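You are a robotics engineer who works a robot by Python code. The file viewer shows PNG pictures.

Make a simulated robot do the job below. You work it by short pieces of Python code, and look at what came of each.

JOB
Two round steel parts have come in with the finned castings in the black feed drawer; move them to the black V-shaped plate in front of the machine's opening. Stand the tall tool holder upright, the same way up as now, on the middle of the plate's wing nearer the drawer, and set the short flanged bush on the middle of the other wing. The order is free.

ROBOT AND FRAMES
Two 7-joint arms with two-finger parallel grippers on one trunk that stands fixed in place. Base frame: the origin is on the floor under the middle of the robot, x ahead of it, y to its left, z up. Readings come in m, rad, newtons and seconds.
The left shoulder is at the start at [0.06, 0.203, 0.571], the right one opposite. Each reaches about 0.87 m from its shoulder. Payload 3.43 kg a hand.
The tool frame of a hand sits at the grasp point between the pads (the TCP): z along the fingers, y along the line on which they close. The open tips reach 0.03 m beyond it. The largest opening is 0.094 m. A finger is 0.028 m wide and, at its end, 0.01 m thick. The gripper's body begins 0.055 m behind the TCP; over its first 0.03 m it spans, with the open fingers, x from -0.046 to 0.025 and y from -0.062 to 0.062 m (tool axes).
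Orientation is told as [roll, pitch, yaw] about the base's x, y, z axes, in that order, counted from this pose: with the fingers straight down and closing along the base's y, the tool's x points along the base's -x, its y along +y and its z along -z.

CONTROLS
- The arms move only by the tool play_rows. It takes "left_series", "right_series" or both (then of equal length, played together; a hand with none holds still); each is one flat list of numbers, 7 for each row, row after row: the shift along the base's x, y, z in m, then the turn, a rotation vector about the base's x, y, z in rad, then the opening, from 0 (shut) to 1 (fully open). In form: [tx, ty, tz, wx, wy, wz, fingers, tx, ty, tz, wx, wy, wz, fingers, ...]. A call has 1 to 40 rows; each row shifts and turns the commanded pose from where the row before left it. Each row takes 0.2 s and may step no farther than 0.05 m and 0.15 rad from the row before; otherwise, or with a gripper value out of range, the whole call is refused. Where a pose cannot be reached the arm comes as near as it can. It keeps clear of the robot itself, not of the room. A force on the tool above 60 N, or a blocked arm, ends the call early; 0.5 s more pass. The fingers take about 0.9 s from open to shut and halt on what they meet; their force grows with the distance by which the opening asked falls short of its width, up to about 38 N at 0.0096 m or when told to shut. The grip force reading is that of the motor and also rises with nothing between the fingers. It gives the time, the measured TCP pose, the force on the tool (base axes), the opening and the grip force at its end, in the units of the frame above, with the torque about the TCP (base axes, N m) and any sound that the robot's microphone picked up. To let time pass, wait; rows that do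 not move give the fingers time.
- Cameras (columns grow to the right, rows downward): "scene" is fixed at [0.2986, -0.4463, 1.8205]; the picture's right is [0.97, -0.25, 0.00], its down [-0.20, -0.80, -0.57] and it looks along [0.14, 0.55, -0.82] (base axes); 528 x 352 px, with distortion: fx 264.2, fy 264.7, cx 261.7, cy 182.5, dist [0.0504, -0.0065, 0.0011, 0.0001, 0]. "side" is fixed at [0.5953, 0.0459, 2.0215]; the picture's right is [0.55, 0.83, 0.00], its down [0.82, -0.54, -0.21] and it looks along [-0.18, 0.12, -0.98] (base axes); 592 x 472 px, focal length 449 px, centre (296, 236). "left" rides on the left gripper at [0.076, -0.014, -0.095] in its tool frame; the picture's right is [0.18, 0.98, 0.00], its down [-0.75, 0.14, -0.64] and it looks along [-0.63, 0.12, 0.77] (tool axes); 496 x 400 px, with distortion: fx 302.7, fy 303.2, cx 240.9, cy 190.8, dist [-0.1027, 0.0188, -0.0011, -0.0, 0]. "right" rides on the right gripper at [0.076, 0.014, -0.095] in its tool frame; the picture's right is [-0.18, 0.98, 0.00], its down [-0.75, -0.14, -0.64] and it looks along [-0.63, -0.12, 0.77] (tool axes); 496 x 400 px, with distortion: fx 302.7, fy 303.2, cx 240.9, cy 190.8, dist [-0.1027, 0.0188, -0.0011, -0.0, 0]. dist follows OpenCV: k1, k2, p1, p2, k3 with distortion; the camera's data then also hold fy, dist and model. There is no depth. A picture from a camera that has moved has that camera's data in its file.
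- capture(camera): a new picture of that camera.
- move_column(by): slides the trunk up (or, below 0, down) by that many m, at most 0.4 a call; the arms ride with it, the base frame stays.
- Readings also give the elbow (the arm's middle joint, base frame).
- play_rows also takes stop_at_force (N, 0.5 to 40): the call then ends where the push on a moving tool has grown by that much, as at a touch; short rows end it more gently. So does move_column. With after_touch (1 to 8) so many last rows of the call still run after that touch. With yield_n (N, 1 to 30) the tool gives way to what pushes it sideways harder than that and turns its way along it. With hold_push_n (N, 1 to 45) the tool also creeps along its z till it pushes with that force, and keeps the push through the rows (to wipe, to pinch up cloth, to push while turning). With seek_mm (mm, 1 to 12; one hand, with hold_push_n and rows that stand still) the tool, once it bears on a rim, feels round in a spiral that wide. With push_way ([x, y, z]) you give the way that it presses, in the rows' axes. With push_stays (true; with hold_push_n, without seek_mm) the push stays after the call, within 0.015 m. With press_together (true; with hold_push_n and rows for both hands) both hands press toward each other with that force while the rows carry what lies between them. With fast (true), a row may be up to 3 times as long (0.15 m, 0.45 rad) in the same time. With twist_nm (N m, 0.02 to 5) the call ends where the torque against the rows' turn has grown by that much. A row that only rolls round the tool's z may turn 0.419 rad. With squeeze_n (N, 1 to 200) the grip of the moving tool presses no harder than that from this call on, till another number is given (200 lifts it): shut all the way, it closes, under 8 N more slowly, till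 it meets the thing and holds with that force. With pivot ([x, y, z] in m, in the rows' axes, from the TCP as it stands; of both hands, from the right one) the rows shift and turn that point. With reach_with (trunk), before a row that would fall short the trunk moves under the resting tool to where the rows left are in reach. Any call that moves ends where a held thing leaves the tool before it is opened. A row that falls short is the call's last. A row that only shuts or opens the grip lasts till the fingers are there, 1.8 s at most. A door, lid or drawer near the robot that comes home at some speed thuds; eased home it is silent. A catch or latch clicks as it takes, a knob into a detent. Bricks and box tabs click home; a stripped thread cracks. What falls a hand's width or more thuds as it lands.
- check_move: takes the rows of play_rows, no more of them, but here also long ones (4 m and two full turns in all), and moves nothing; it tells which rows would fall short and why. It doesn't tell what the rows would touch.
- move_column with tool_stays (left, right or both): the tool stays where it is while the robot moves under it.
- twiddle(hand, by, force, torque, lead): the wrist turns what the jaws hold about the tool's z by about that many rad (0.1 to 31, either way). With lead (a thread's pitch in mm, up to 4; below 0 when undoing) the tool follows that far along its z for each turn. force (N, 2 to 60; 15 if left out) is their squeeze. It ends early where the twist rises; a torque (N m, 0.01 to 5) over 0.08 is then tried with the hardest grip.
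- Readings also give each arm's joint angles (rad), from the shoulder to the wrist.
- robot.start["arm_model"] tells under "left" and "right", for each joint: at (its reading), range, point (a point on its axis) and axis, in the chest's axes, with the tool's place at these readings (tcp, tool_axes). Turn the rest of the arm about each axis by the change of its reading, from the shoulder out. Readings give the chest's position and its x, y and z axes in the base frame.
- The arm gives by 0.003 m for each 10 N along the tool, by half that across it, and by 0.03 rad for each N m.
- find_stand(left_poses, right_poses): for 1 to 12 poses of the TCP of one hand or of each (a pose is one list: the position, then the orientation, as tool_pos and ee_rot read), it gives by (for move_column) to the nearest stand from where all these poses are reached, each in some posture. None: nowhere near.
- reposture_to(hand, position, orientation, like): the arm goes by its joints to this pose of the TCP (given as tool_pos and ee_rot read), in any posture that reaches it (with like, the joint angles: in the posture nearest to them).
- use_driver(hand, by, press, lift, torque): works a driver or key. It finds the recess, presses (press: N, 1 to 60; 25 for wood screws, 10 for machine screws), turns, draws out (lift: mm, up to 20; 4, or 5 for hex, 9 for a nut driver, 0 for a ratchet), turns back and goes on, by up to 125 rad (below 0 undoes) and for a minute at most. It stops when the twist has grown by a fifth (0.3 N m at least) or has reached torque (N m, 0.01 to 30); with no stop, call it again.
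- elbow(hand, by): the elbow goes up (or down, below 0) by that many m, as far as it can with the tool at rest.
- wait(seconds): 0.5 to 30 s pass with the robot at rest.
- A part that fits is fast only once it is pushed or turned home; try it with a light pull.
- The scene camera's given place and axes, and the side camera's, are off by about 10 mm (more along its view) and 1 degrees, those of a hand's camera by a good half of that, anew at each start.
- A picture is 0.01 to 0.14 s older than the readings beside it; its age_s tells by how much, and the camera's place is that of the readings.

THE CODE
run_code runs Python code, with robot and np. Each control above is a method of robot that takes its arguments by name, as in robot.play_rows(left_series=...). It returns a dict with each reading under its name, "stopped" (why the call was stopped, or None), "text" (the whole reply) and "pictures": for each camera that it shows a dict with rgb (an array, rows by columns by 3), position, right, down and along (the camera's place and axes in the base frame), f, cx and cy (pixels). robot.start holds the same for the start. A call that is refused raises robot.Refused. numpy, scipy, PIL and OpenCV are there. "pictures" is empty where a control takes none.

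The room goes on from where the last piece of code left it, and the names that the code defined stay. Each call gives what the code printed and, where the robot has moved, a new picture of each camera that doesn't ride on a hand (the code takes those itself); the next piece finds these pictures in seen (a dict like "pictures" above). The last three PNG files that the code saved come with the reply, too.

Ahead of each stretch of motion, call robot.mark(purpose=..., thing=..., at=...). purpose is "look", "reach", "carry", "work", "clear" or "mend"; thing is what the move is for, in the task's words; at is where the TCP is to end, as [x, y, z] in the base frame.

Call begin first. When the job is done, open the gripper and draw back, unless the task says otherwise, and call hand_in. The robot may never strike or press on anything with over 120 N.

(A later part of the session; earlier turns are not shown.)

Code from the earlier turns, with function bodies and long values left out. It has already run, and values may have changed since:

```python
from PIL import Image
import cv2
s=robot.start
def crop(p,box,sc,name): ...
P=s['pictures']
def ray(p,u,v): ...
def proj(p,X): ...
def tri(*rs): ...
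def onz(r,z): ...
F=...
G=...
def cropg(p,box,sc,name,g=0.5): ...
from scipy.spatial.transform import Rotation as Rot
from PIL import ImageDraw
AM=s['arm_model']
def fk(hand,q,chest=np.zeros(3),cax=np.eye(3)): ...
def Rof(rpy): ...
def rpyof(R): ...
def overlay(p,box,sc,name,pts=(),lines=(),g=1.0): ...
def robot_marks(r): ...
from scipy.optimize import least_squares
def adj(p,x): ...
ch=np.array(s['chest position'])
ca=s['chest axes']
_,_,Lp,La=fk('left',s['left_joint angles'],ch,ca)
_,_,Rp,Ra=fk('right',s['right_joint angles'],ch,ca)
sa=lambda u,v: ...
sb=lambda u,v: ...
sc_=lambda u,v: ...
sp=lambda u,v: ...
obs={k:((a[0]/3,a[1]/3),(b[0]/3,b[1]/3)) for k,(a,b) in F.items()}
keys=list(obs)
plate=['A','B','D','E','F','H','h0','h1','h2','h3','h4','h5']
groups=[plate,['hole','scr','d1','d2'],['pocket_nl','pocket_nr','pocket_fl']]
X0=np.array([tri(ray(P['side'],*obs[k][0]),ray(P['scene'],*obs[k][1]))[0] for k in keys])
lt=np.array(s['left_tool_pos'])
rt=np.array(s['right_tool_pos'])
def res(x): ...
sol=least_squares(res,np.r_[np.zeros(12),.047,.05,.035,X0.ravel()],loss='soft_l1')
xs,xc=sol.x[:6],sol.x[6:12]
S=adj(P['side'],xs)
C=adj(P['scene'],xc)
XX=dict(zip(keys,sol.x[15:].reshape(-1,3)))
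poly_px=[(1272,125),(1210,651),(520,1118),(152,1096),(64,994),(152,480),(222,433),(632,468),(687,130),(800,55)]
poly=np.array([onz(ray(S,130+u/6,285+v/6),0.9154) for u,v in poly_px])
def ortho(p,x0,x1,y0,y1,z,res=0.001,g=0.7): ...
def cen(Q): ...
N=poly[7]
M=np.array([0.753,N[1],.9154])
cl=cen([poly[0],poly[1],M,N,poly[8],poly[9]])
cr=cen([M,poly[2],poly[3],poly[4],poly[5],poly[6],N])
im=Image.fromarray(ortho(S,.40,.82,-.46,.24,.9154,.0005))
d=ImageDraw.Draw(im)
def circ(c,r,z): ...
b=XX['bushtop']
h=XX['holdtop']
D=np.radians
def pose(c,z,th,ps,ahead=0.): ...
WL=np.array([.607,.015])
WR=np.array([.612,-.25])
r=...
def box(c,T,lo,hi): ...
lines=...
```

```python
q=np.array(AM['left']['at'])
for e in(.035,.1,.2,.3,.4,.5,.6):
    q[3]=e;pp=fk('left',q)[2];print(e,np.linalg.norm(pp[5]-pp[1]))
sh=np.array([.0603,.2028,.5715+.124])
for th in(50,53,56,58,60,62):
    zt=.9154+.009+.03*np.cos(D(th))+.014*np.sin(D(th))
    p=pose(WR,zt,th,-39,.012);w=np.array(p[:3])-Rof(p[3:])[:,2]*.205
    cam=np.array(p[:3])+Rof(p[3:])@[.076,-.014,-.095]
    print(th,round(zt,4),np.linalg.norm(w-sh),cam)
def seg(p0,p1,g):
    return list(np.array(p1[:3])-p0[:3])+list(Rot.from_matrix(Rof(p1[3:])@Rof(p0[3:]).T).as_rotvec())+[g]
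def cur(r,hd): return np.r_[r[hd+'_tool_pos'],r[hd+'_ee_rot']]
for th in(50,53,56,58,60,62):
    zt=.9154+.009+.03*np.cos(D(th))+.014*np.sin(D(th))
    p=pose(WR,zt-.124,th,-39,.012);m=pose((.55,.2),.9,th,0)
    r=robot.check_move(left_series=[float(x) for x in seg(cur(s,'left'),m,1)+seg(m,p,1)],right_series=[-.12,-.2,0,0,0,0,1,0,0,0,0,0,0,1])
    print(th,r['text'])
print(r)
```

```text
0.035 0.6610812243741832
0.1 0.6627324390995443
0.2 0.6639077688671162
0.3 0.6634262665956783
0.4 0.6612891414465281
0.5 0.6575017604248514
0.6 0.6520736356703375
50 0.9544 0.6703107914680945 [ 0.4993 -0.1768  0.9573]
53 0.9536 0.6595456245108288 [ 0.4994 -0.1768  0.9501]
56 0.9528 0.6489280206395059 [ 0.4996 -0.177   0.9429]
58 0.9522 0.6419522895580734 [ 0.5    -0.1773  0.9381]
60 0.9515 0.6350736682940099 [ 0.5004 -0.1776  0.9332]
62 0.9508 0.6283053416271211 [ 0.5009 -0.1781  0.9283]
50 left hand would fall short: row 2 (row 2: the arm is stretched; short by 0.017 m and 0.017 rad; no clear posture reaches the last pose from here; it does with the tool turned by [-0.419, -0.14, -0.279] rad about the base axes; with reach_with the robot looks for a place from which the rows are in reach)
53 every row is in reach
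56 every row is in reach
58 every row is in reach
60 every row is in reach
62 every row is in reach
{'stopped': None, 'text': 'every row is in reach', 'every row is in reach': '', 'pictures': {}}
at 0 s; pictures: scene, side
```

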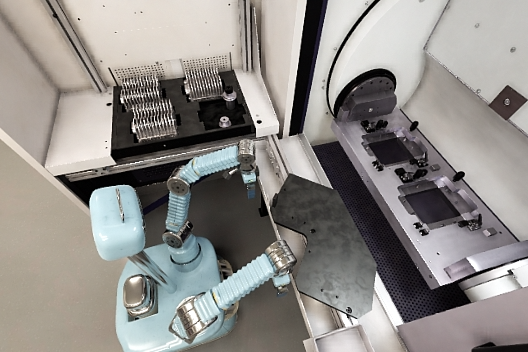

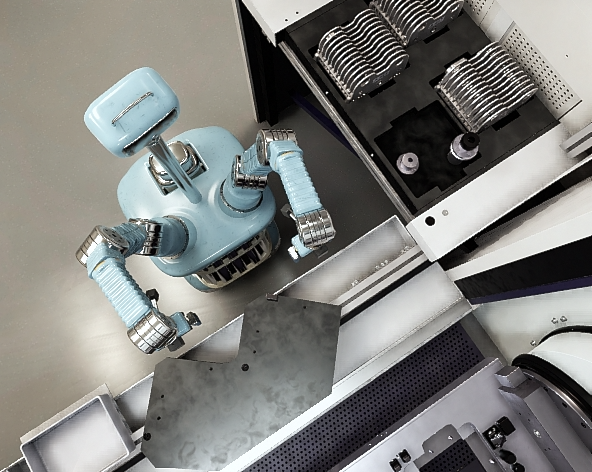

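```python
from scipy.interpolate import PchipInterpolator
def path(wps,gs,n=None,vmax=.04,wmax=.13):
    W=np.array(wps,float);G_=np.array(gs,float)
    L=[max(np.linalg.norm(W[i+1,:3]-W[i,:3])/vmax,Rot.from_matrix(Rof(W[i+1,3:])@Rof(W[i,3:]).T).magnitude()/wmax,1e-3) for i in range(len(W)-1)]
    t=np.r_[0,np.cumsum(L)];f=PchipInterpolator(t,np.c_[W,G_])
    tt=np.linspace(0,t[-1],400);Q=f(tt)
    dl=[max(np.linalg.norm(Q[i+1,:3]-Q[i,:3])/vmax,Rot.from_matrix(Rof(Q[i+1,3:6])@Rof(Q[i,3:6]).T).magnitude()/wmax,1e-7) for i in range(399)]
    sl=np.r_[0,np.cumsum(dl)]
    if n is None: n=int(np.ceil(sl[-1]))+3
    k=np.arange(n)+.5;v=np.minimum(1,np.minimum(k,n-k)/3.);u=np.r_[0,np.cumsum(v)]/v.sum()*sl[-1]
    Q=f(np.interp(u,sl,tt));rows=[]
    for i in range(n): rows+=seg(Q[i,:6],Q[i+1,:6],np.clip(Q[i+1,6],0,1))
    return [float(x) for x in rows],Q
def show(r,hd='left'):
    print('stopped:',r['stopped'])
    for k in r:
        if k.startswith(hd) or k.startswith('trunk') or k in('time_s','chest position') or 'sound' in k or 'mean' in k: print(' ',k,r[k])
TH=57
pre=pose(b,1.015,TH,80,.065)
robot.mark(purpose='reach',thing='short flanged bush',at=[float(x) for x in pre[:3]])
r=robot.move_column(by=0.124);print(r['text'])
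rowsL,Q=path([cur(r,'left'),pre],[1,.8])
rowsR,_=path([cur(r,'right'),[.32,-.35,r['right_tool_pos'][2],0,0,0]],[1,1],n=len(rowsL)//7)
print(len(rowsL)//7,robot.check_move(left_series=rowsL,right_series=rowsR)['text'])
```

```text
time_s: 2.0
left_tool_pos: [0.4239, 0.2026, 0.9797]
left_ee_rot: [-0.001, 0.002, 0.0]
left_wrist_force: [-0.4, 0.3, -0.8]
left_torque: [-0.04, 0.03, -0.02]
left_width: 0.0938
left_finger_force: 0.0
left_joint angles: [-0.553, 0.222, -0.162, 1.03, -0.318, 2.009, 0.272]
left_elbow: [0.1586, 0.2651, 1.0206]
right_tool_pos: [0.4251, -0.2017, 0.9806]
right_ee_rot: [0.001, 0.0, 0.001]
right_wrist_force: [-0.2, 0.3, -0.4]
right_torque: [0.0, -0.04, 0.02]
right_width: 0.0938
right_finger_force: 0.0
right_joint angles: [-0.782, 0.243, -0.49, 1.023, -0.243, 1.997, 0.208]
right_elbow: [0.1529, -0.2496, 1.0245]
trunk travel left (down, up): [-0.25, 0.0]
chest position: [0.0022, 0.0002, 0.6939]
chest axes: [[1.0, 0.0, -0.002], [0.0, 1.0, 0.0], [0.002, 0.0, 1.0]]
17 every row is in reach
at 2 s; pictures: scene, side
```

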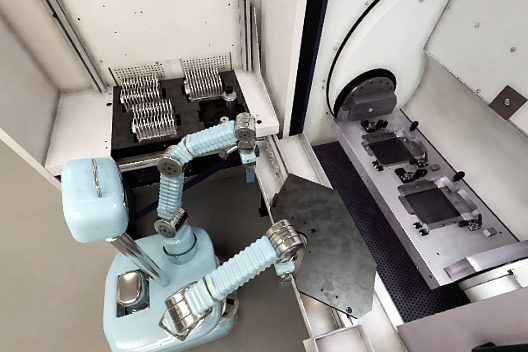

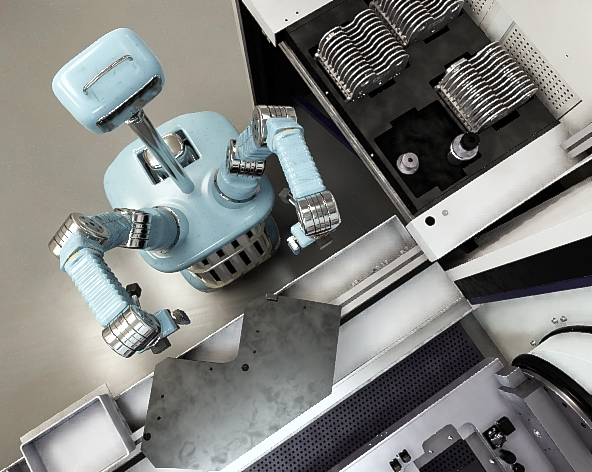

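```python
r=robot.play_rows(left_series=rowsL,right_series=rowsR);print(r['text']);print(np.array(pre))
r1=r
L1=robot.capture(camera='left')['pictures']['left']
def models(b,h):
    return [circ(b,.02,b[2]),circ(b,.028,b[2]-.022),circ(b,.028,b[2]-.028),circ(h,.019,h[2]),circ(h,.019,h[2]-.022),circ(h,.0315,h[2]-.038),circ(h,.0315,h[2]-.052),circ(h,.02,h[2]-.11)]
cropg(L1,(0,0,496,400),3,'a.png',.7)
overlay(L1,(0,0,496,400),3,'b.png',[r['left_tool_pos']],models(b,h)+robot_marks(r)[1][3:5]+[np.linspace(XX['pocket_nl'],XX['pocket_nr'],20)],.7)
```

```text
time_s: 6.6
left_tool_pos: [0.382, 0.4538, 1.016]
left_ee_rot: [-0.002, -0.995, 1.394]
left_wrist_force: [0.3, -0.1, -1.1]
left_torque: [0.02, 0.01, 0.02]
left_width: 0.0758
left_finger_force: 0.0
left_joint angles: [-0.408, -0.127, -0.14, 1.524, -1.379, 1.719, 1.365]
left_elbow: [0.0565, 0.3266, 1.0172]
right_tool_pos: [0.3197, -0.3493, 0.9806]
right_ee_rot: [0.001, 0.0, 0.001]
right_wrist_force: [0.4, -0.4, -0.9]
right_torque: [-0.02, 0.01, -0.01]
right_width: 0.0938
right_finger_force: 0.1
right_joint angles: [0.045, -0.14, 0.129, 1.267, -0.368, 2.014, -0.077]
right_elbow: [0.0473, -0.317, 1.0199]
left joints allow a turn about the tool's z of: [4.363, -1.571]
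right joints allow a turn about the tool's z of: [3.142, -2.793]
trunk travel left (down, up): [-0.25, 0.0]
chest position: [0.0004, -0.0005, 0.6948]
chest axes: [[1.0, 0.0, -0.0012], [0.0, 1.0, 0.0], [0.0012, 0.0, 1.0]]
[ 0.3815  0.4536  1.015   0.     -0.9948  1.3963]
at 7 s; pictures: scene, side, a.png, b.png
```

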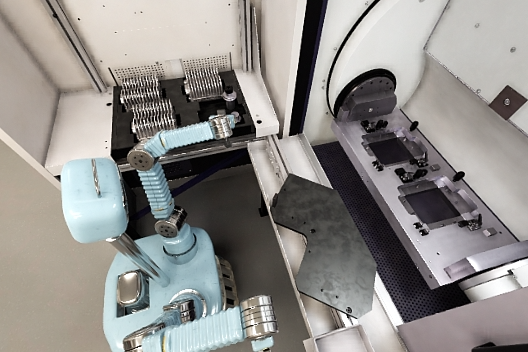

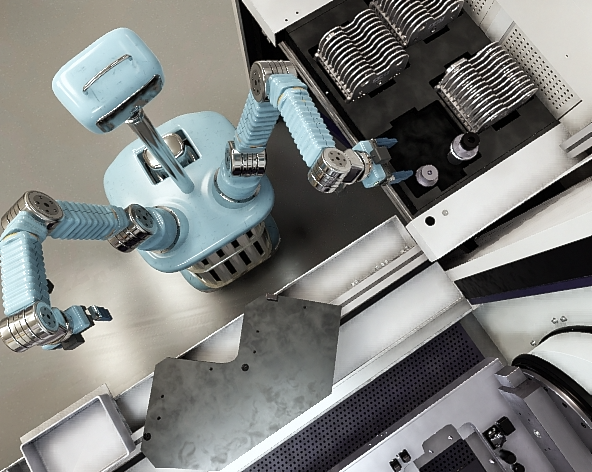

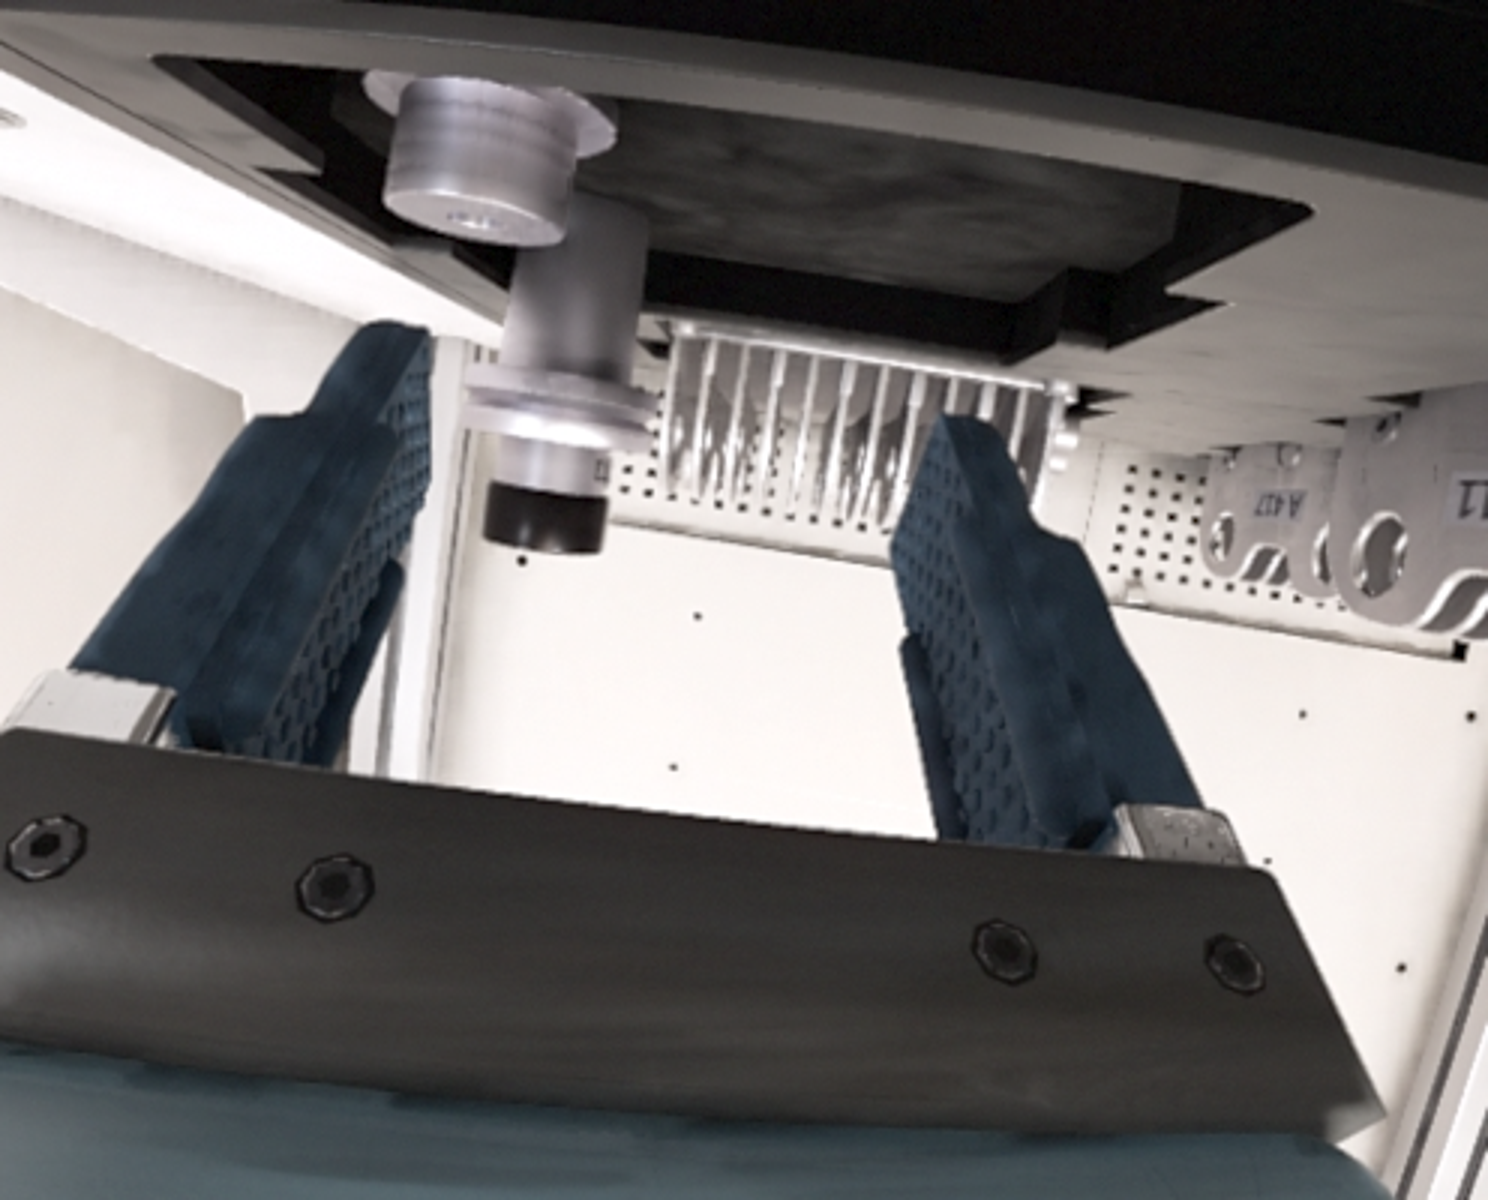

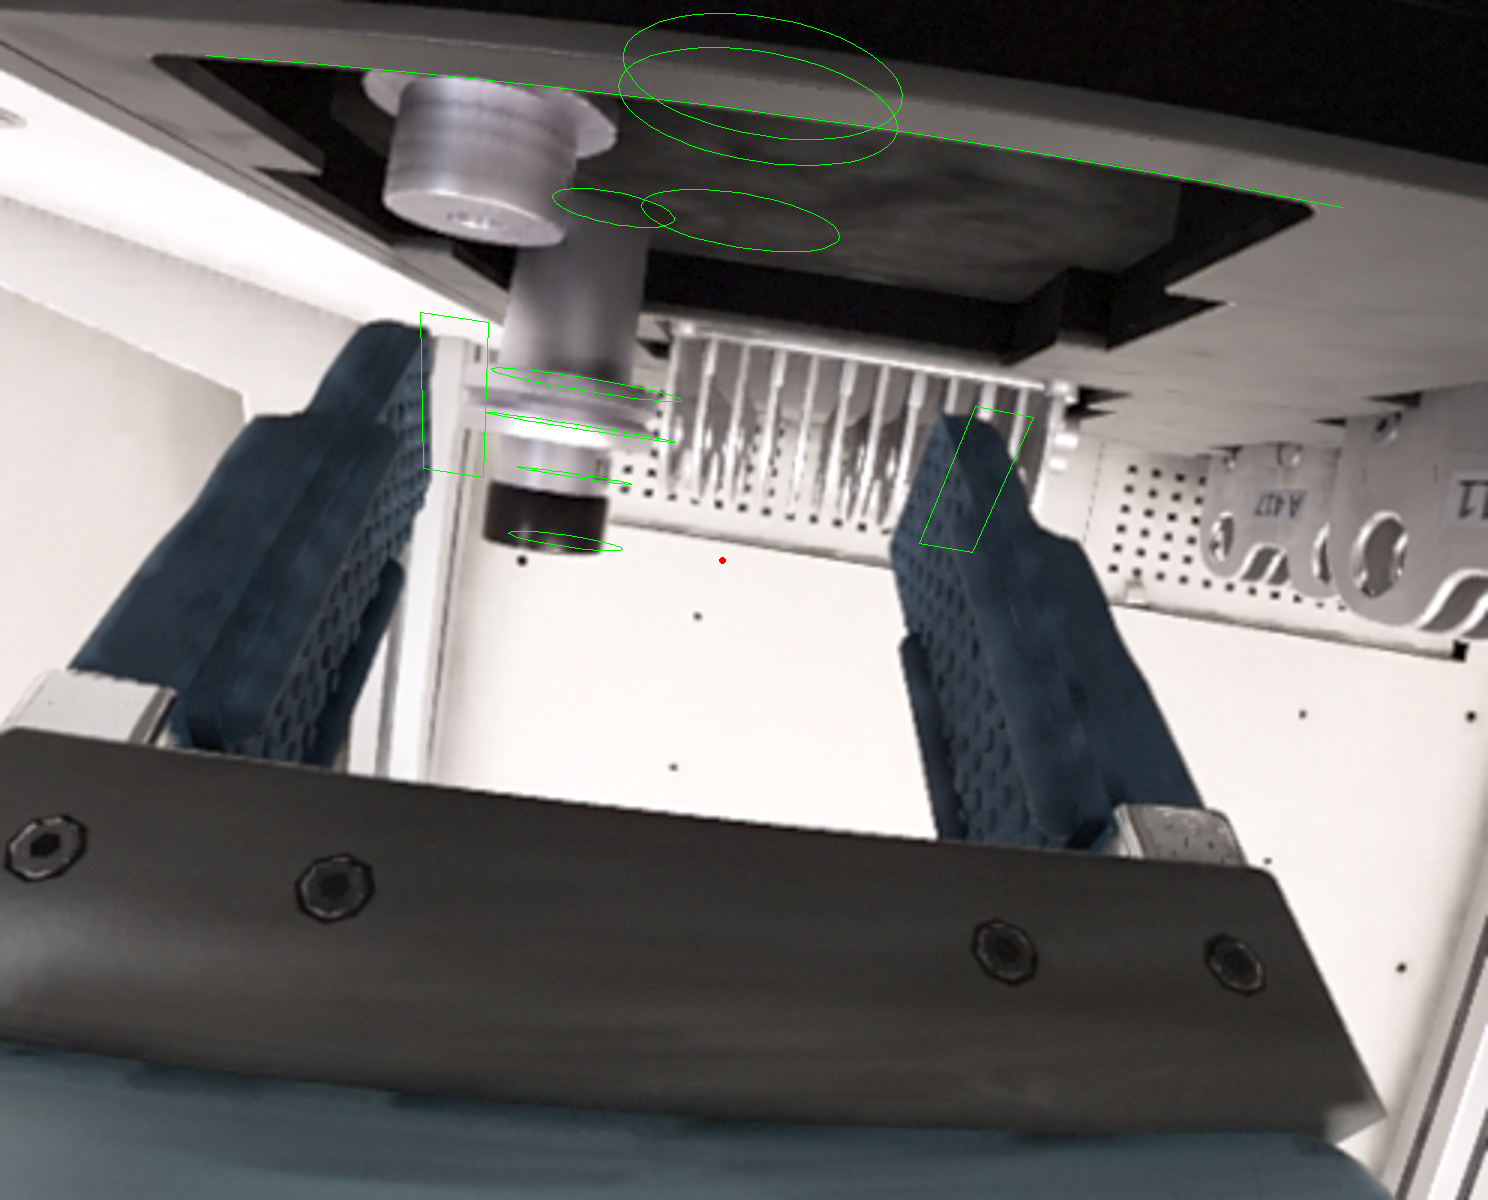

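```python
S1=adj(robot.capture(camera='side')['pictures']['side'],xs);C1=adj(robot.capture(camera='scene')['pictures']['scene'],xc)
pts,lines=robot_marks(r)
overlay(S1,(350,120,490,205),10,'a.png',pts,lines+models(b,h),.6)
overlay(C1,(200,80,270,150),16,'b.png',pts,lines+models(b,h),.6)
L1b=robot.capture(camera='left')['pictures']['left']
cropg(L1b,(100,0,240,200),7,'c.png',.6)
```

```text
at 7 s; pictures: a.png, b.png, c.png
```

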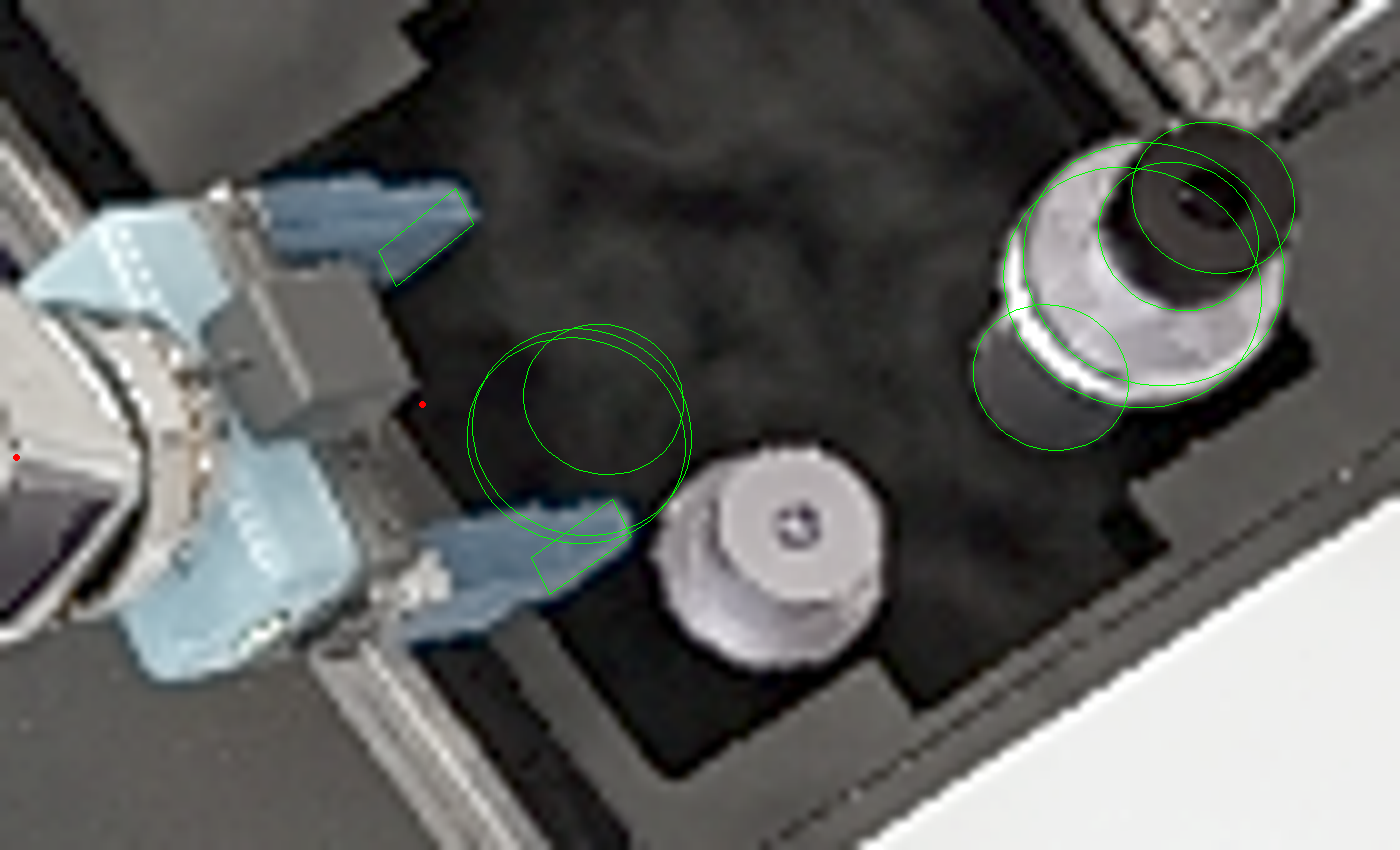

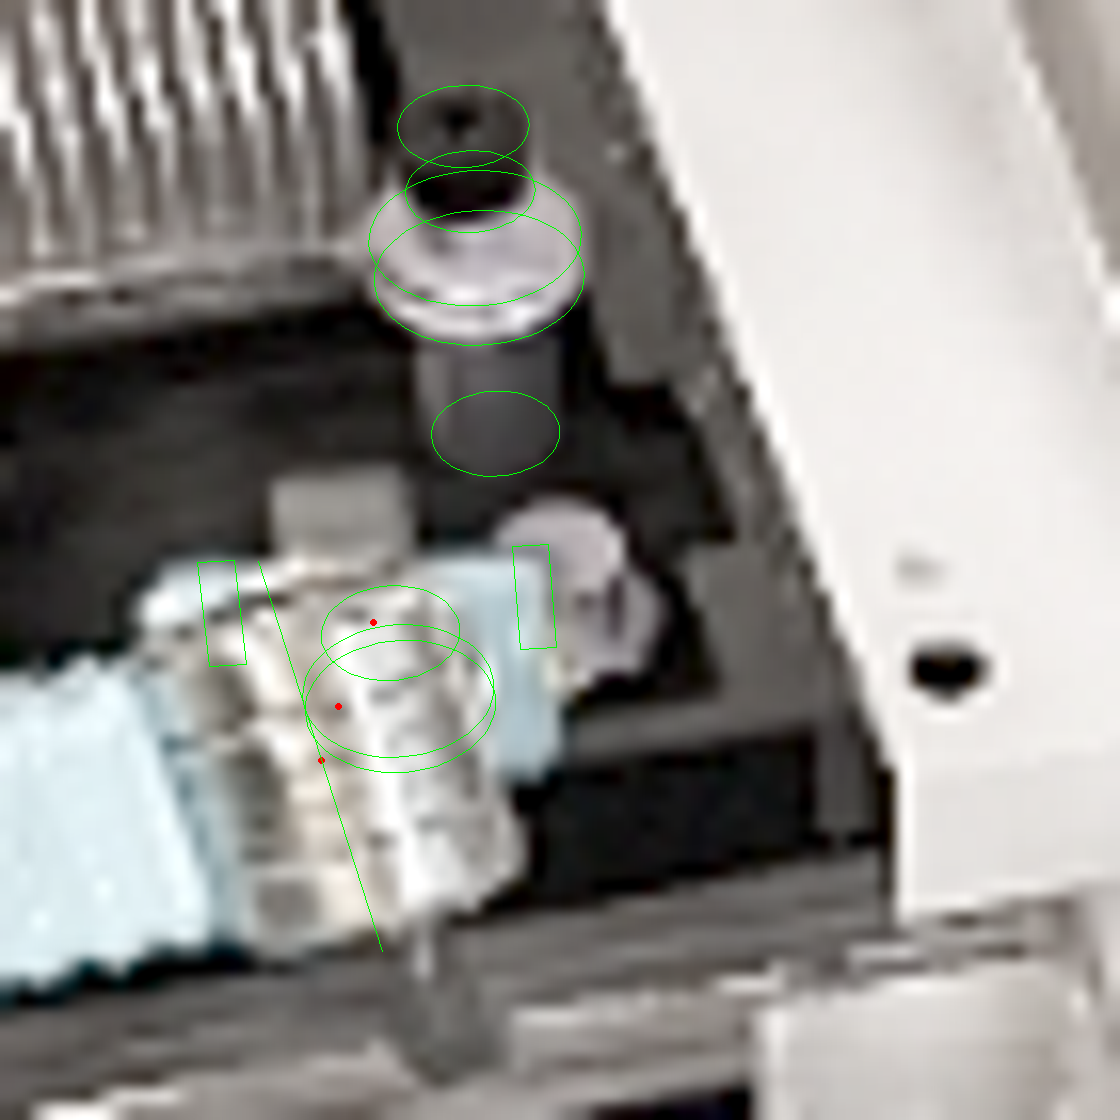

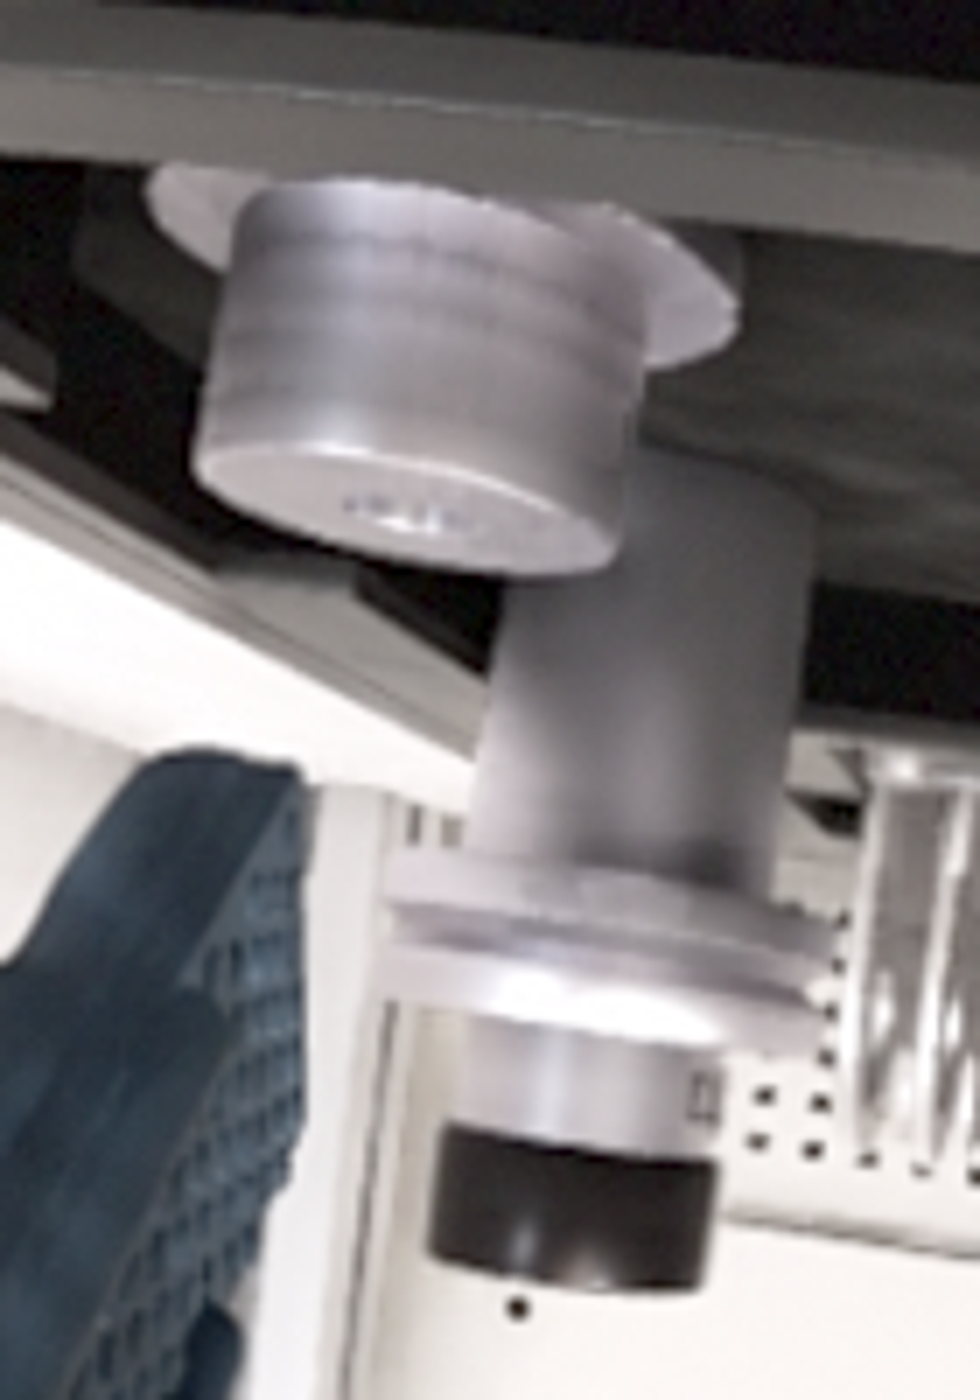

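```python
def adjh(p,x,T):
    return adj(p,np.r_[T@x[:3],T@x[3:6]])
T1=Rof(r1['left_ee_rot']);c1=np.array(r1['left_tool_pos'])
s8=lambda u,v:(370+u/8,100+v/8);h3=lambda u,v:(u/3,v/3);h7=lambda u,v:(100+u/7,v/7);s10=lambda u,v:(350+u/10,120+v/10)
pk={'nr':(s8(380,790),h3(148,54)),'rni':(s8(540,687),h3(322,175)),'rno':(s8(575,735),h3(255,170)),'rfo':(s8(777,600),h3(392,246)),'rfi':(s8(743,548),h3(452,252)),
'fl':(s8(540,-2),h3(1005,365)),'lfi':(s8(383,90),h3(1057,342)),'lfo':(s8(358,55),h3(1108,350)),'lno':(s8(158,182),h3(1228,304)),'lni':(s8(185,210),h3(1165,292)),'nl':(s8(27,316),h3(1320,207))}
kk=list(pk);Y0=np.array([onz(ray(S,*pk[k][0]),.948) for k in kk])
n0=len(sol.x)
def res2(x):
    r_=[res(x[:n0])];y=x[n0:];Sx=adj(P['side'],x[:6]);H=adjh(L1,y[:6],T1);X=x[15:n0].reshape(-1,3)
    sx,sz,y1,y2,gap,zr=y[6:12];Y=np.c_[y[12:].reshape(-1,2),np.full(len(kk),zr)]
    r_+=[y[:3]/.005,y[3:6]/.009,[(sz+.06)/.01,(gap-.0385)/.001,(zr-X[keys.index('pocket_nr'),2])/.001]]
    r_+=[((proj(Sx,Y)-[pk[k][0] for k in kk])/.4).ravel(),((proj(H,Y)-[pk[k][1] for k in kk])/1.).ravel()]
    tl=lambda v:c1+np.array(v)@T1.T
    r_.append(((proj(H,tl([[sx,-y2,sz],[sx,-y1,sz],[sx,y1,sz],[sx,y2,sz]]))-[h3(46,848),h3(335,887),h3(1005,951),h3(1235,964)])/.5).ravel())
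    r_.append(((proj(H,tl([[.014,-gap,.03],[-.014,-gap,.03],[.014,gap,.03],[-.014,gap,.03]]))-[h3(432,326),h3(430,490),h3(945,411),h3(890,545)])/2).ravel())
    r_.append(((proj(Sx,tl([[-.014,-.043,.03],[-.014,.043,.03]]))-[s10(628,515),s10(472,203)])/.7).ravel())
    r_.append((proj(H,X[keys.index('holdtop')])[0]-h7(566,1268))/1)
    return np.concatenate(r_)
sol2=least_squares(res2,np.r_[sol.x,np.zeros(6),.02,-.06,.025,.045,.039,.948,Y0[:,:2].ravel()],loss='soft_l1',x_scale=.01)
y=sol2.x[n0:];print(sol2.cost,sol2.x[:12],y[:12]);print(res2(sol2.x)[-66:])
xs,xc,xh=sol2.x[:6],sol2.x[6:12],y[:6]
S=adj(P['side'],xs);C=adj(P['scene'],xc);XX=dict(zip(keys,sol2.x[15:n0].reshape(-1,3)))
PK=dict(zip(kk,y[12:].reshape(-1,2)));zr=y[11];print(PK);print({k:XX[k] for k in('A','B','F','h3','holdtop')})
H1=adjh(L1b,xh,T1);S1=dict(S,rgb=S1['rgb'])
b,e=tri(ray(H1,*h7(407,508)),ray(S,*s10(798,525)));print(b,e);h=XX['holdtop']
for nm,uv in(('lfi',(1068,268)),('fl',(1015,304))):
    print('floor',tri(ray(H1,*h3(*uv)),(np.r_[PK[nm],0],np.array([0,0,1.]))))
overlay(H1,(100,0,240,200),7,'c.png',[],models(b,h),.6)
overlay(S1,(350,120,490,205),10,'a.png',[np.r_[v,zr] for v in PK.values()],robot_marks(r)[1]+models(b,h),.6)
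```

```text
19.848258538971127 [-0.003   0.0007 -0.0077 -0.0027 -0.0008  0.0042 -0.0059  0.0134 -0.0199
 -0.003  -0.0127 -0.0252] [ 0.0014  0.0066  0.0021 -0.0011 -0.0032  0.001   0.0215 -0.0627  0.023
  0.0419  0.0391  0.9491]
[-0.3085 -0.5708  0.2489  0.1354  0.259  -0.907   0.062   0.7509  0.0091
  0.9232 -0.0209  0.0688  0.1743  0.2152 -0.4801 -0.2479 -0.0979 -0.4113
  0.2138  0.1522  0.194   0.2145 -0.3952  0.6492  0.2699 -0.9108 -0.225
 -1.447   0.5812  0.1482  0.5071  0.9142 -0.0238  0.4468  0.2052  0.2098
 -0.5081  0.3578 -0.1111 -0.8901  0.1563  0.0128  0.1033  0.1282 -0.1169
 -0.1538  0.0806  0.4396  0.1541  0.0457 -0.1727 -0.3683 -0.1084  0.0542
  0.5343 -1.3314 -0.3456  0.0573 -0.0677  0.7639 -0.2218  0.0082 -0.5741
 -0.1874 -0.0303 -0.0143]
{'nr': array([0.4833, 0.4733]), 'rni': array([0.4845, 0.5347]), 'rno': array([0.502, 0.535]), 'rfo': array([0.5026, 0.6131]), 'rfi': array([0.4833, 0.6146]), 'fl': array([0.2968, 0.6756]), 'lfi': array([0.2954, 0.6138]), 'lfo': array([0.2803, 0.6141]), 'lno': array([0.281 , 0.5346]), 'lni': array([0.2943, 0.5361]), 'nl': array([0.2964, 0.4728])}
{'A': array([0.5963, 0.1721, 0.9158]), 'B': array([0.752 , 0.0397, 0.9159]), 'F': array([ 0.4702, -0.2713,  0.9159]), 'h3': array([ 0.5506, -0.1667,  0.9161]), 'holdtop': array([0.4459, 0.6288, 1.0359])}
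[0.4471 0.5364 0.9553] [np.float64(0.0005765640013109135), np.float64(0.000576564001310985)]
floor (array([0.2957, 0.6139, 0.9268]), [np.float64(0.0003578848556398636), np.float64(0.00035788485563988657)])
floor (array([0.297 , 0.6756, 0.9263]), [np.float64(0.00012093253493922028), np.float64(0.0001209325349391535)])
at 7 s; pictures: c.png, a.png
```

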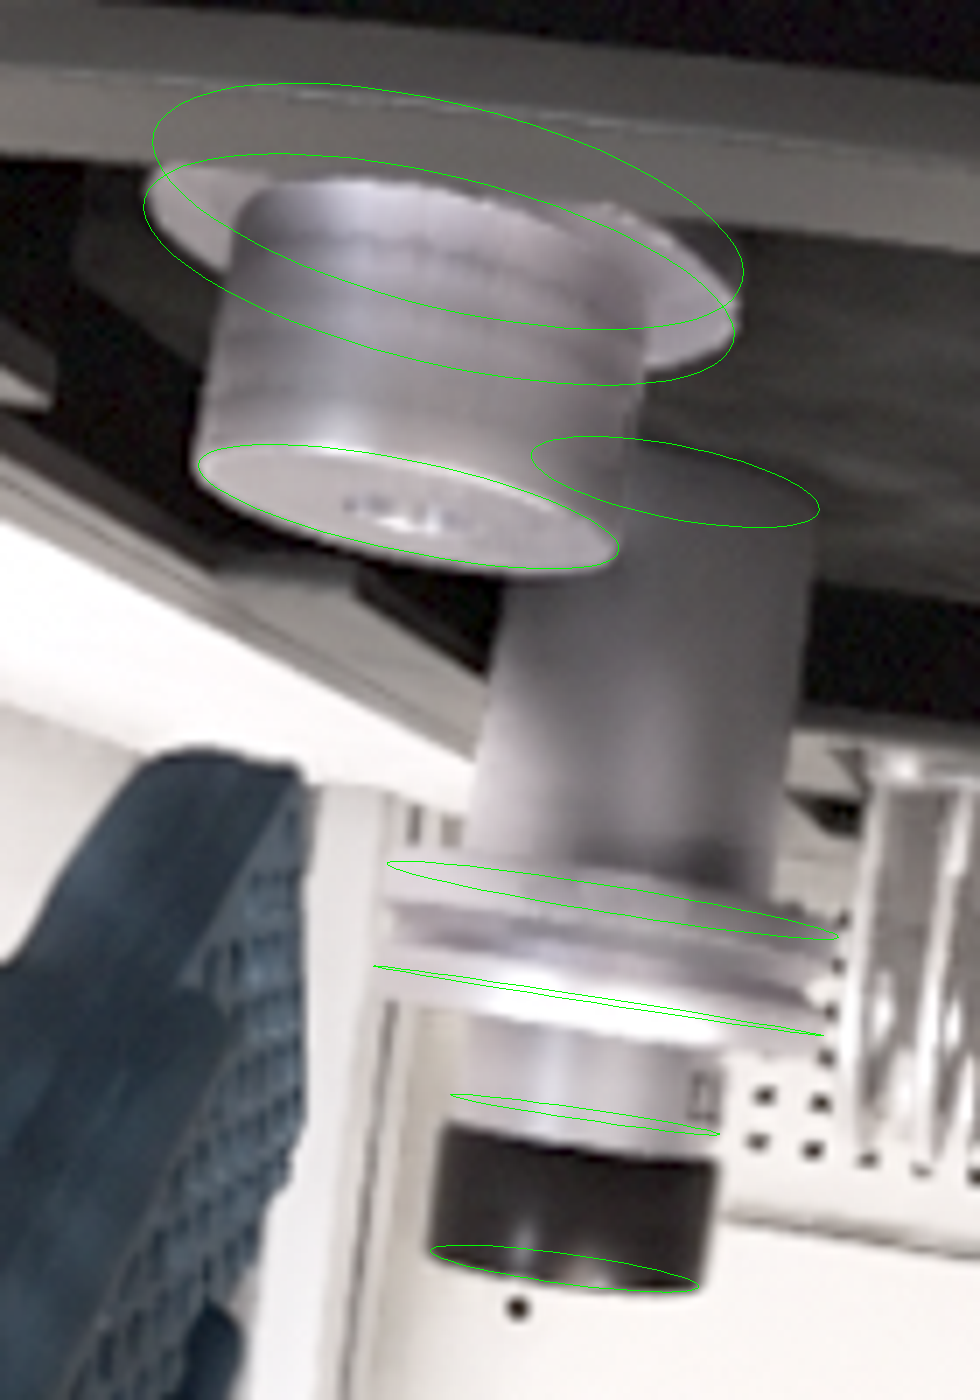

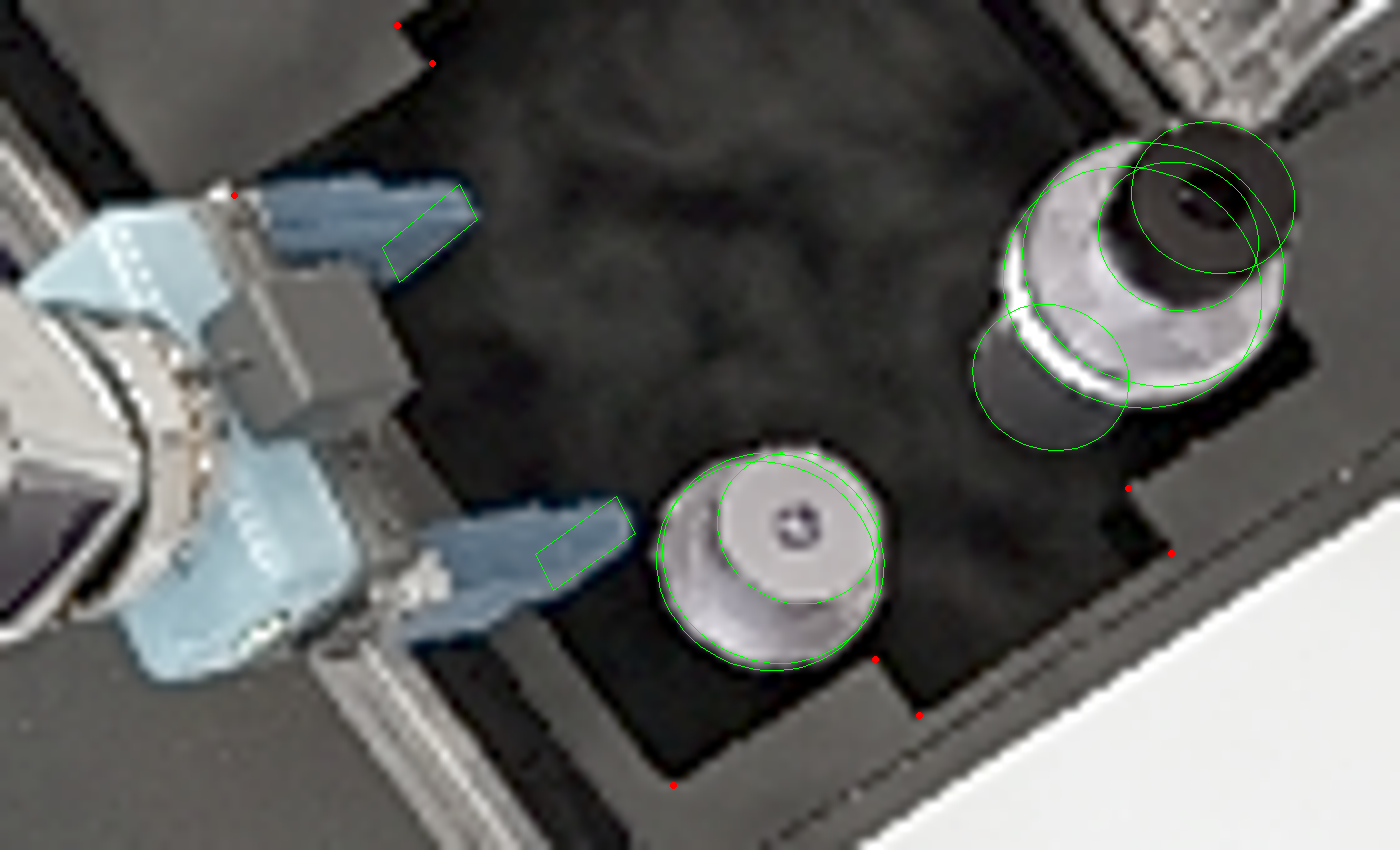

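```python
def ontool(H,uv,x,c,T):
    o,d=ray(H,*uv);o=T.T@(o-c);d=T.T@d;return o+d*(x-o[0])/d[0]
for uv in[(432,326),(365,322),(305,413),(250,418),(185,512),(70,668),(945,411),(995,422),(1035,520),(1080,545),(1110,612),(1200,805)]:
    print(uv,ontool(H1,h3(*uv),.014,c1,T1))
print('front edge',[onz(ray(H1,*h3(*uv)),zr) for uv in[(400,8),(800,48),(1200,115),(1480,165)]])
print('white',onz(ray(S,330+425/5,40+888/5),.951),onz(ray(S,330+398/5,40+908/5),.951))
from matplotlib.path import Path as MP
```

```text
(432, 326) [ 0.014  -0.0391  0.0301]
(365, 322) [ 0.014  -0.0483  0.0282]
(305, 413) [ 0.014  -0.0479  0.0025]
(250, 418) [ 0.014  -0.0536 -0.0002]
(185, 512) [ 0.014  -0.053  -0.0191]
(70, 668) [ 0.014  -0.0532 -0.0417]
(945, 411) [0.014  0.0395 0.0302]
(995, 422) [0.014  0.0477 0.0295]
(1035, 520) [0.014  0.0471 0.0038]
(1080, 545) [ 0.014   0.0524 -0.0004]
(1110, 612) [ 0.014   0.0521 -0.0135]
(1200, 805) [ 0.014   0.0522 -0.0418]
front edge [array([0.428 , 0.4498, 0.9491]), array([0.3756, 0.4491, 0.9491]), array([0.3252, 0.4503, 0.9491]), array([0.2892, 0.4489, 0.9491])]
white [0.5194 0.4389 0.951 ] [0.5203 0.4219 0.951 ]
Traceback (most recent call last):
  File "code13", line 8, in <module>
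    from matplotlib.path import Path as MP
ModuleNotFoundError: No module named 'matplotlib'
at 7 s; pictures: none, as the robot has not moved
```

```python
def sdbox(X,lo,hi):
    lo=np.array(lo);hi=np.array(hi);q=np.maximum(lo-X,X-hi)
    return np.linalg.norm(np.maximum(q,0),axis=1)+np.minimum(q.max(1),0)
OB={'front':([-.1,.449,.85],[.52,.473,.949]),'rwall':([.484,.449,.85],[.52,.535,.949]),'rwall2':([.502,.449,.85],[.52,.9,.949]),'rwall3':([.484,.614,.85],[.52,.9,.949]),
'white':([.519,.42,.85],[.64,.9,.952]),'left':([-.1,.449,.85],[.296,.9,.949]),'cast':([.29,.69,.9],[.47,.88,1.03]),'cast2':([0,.47,.9],[.19,.88,1.03]),'rail':([-.1,.41,.8],[.52,.45,.9])}
def grid(lo,hi,n=7): return np.stack(np.meshgrid(*[np.linspace(a,b_,n) for a,b_ in zip(lo,hi)]),-1).reshape(-1,3)
def handpts(w):
    g=w/2+.001;Hc=np.array([[.18,.98,0],[-.75,.14,-.64],[-.63,.12,.77]])
    f=np.r_[grid([-.014,g,0],[.014,g+.0095,.03]),grid([-.014,g,-.055],[.014,g+.014,.003])]
    return {'fR':f*[1,-1,1],'fL':f,'body':grid([-.046,-.062,-.085],[.025,.062,-.055]),'cam':np.array([.076,-.014,-.095])+xh[:3]/2+grid([-.016,-.013,-.028],[.016,.013,0])@Hc}
def clear(p,w,obs=OB):
    T=Rof(p[3:6]);out={}
    for k,X in handpts(w).items():
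        X=X@T.T+np.array(p[:3]);d={n:sdbox(X,*o).min() for n,o in obs.items()};n=min(d,key=d.get);out[k]=(n,round(1000*float(d[n]),1))
    return out
OBh=dict(OB,holder=([h[0]-.032,h[1]-.032,.92],[h[0]+.032,h[1]+.032,1.036]))
for ps in(40,45,50,55,60,70,80,90):
    for ah in(.012,.016):
        print(ps,ah,clear(pose(b,.9645,57,ps,ah),.05,OBh))
```

```text
40 0.012 {'fR': ('rwall', 3.7), 'fL': ('holder', 19.8), 'body': ('front', 24.5), 'cam': ('front', -4.8)}
40 0.016 {'fR': ('rwall', 6.0), 'fL': ('holder', 22.4), 'body': ('front', 24.5), 'cam': ('front', -2.3)}
45 0.012 {'fR': ('rwall', 2.5), 'fL': ('holder', 20.6), 'body': ('front', 24.5), 'cam': ('front', 3.9)}
45 0.016 {'fR': ('rwall', 4.7), 'fL': ('holder', 23.4), 'body': ('front', 24.5), 'cam': ('front', 6.7)}
50 0.012 {'fR': ('rwall', 1.3), 'fL': ('holder', 21.6), 'body': ('front', 24.5), 'cam': ('front', 12.0)}
50 0.016 {'fR': ('rwall', 3.8), 'fL': ('holder', 24.7), 'body': ('front', 24.5), 'cam': ('front', 15.1)}
55 0.012 {'fR': ('rwall', 0.3), 'fL': ('holder', 23.0), 'body': ('front', 24.5), 'cam': ('front', 19.3)}
55 0.016 {'fR': ('rwall', 2.6), 'fL': ('holder', 26.3), 'body': ('front', 24.5), 'cam': ('front', 22.6)}
60 0.012 {'fR': ('rwall', -0.4), 'fL': ('holder', 24.6), 'body': ('front', 24.5), 'cam': ('front', 25.7)}
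60 0.016 {'fR': ('rwall', 1.6), 'fL': ('holder', 28.1), 'body': ('front', 24.5), 'cam': ('front', 29.2)}
70 0.012 {'fR': ('rwall', -0.0), 'fL': ('holder', 28.7), 'body': ('front', 24.5), 'cam': ('rail', 35.7)}
70 0.016 {'fR': ('rwall', 0.5), 'fL': ('front', 31.9), 'body': ('front', 24.5), 'cam': ('rail', 36.1)}
80 0.012 {'fR': ('rwall', 1.2), 'fL': ('front', 30.1), 'body': ('front', 24.5), 'cam': ('rail', 36.4)}
80 0.016 {'fR': ('rwall', 1.3), 'fL': ('front', 27.7), 'body': ('front', 24.5), 'cam': ('rail', 37.0)}
90 0.012 {'fR': ('rwall', 1.4), 'fL': ('front', 27.0), 'body': ('white', 23.7), 'cam': ('rail', 36.7)}
90 0.016 {'fR': ('rwall', 1.4), 'fL': ('front', 25.2), 'body': ('white', 23.7), 'cam': ('rail', 37.6)}
at 7 s; pictures: none, as the robot has not moved
```

```python
PS=48
gp=np.array(pose(b,.9645,TH,PS,.016));gp[:3]+=Rof(gp[3:])[:,1]*.0005
ab=gp.copy();ab[2]=.992
robot.mark(purpose='reach',thing='short flanged bush',at=[float(x) for x in gp[:3]])
rows,Q=path([cur(r,'left'),ab],[.8,.53])
ck=robot.check_move(left_series=rows)['text'];print(len(rows)//7,ck)
if 'every row' in ck:
    r=robot.play_rows(left_series=rows);show(r);print(ab)
def shots(r):
    H=adjh(robot.capture(camera='left')['pictures']['left'],xh,Rof(r['left_ee_rot']))
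    return H,adj(robot.capture(camera='side')['pictures']['side'],xs),adj(robot.capture(camera='scene')['pictures']['scene'],xc)
H2,S2,C2=shots(r)
pkl=[np.linspace(np.r_[PK[a],zr],np.r_[PK[b_],zr],10) for a,b_ in(('nl','nr'),('nr','rni'),('rni','rno'),('rno','rfo'))]
overlay(H2,(60,0,420,260),4,'a.png',[],models(b,h)+robot_marks(r)[1][3:5]+pkl,.6)
overlay(S2,(370,120,490,205),10,'b.png',[],models(b,h)+robot_marks(r)[1][3:5]+pkl,.6)
```

```text
8 every row is in reach
stopped: None
  time_s 8.7
  left_tool_pos [0.4363, 0.5249, 0.9929]
  left_ee_rot [0.002, -0.997, 0.838]
  left_wrist_force [0.9, -0.4, 0.3]
  left_torque [0.0, 0.0, 0.04]
  left_width 0.0497
  left_finger_force 0.1
  left_joint angles [-0.394, -0.237, -0.403, 1.55, -1.159, 1.059, 0.855]
  left_elbow [0.0203, 0.35, 1.0063]
  left joints allow a turn about the tool's z of [3.84, -2.094]
  trunk travel left (down, up) [-0.25, 0.0]
  chest position [0.0004, -0.0003, 0.6948]
[ 0.436   0.5249  0.992   0.     -0.9948  0.8378]
at 9 s; pictures: scene, side, a.png, b.png
```

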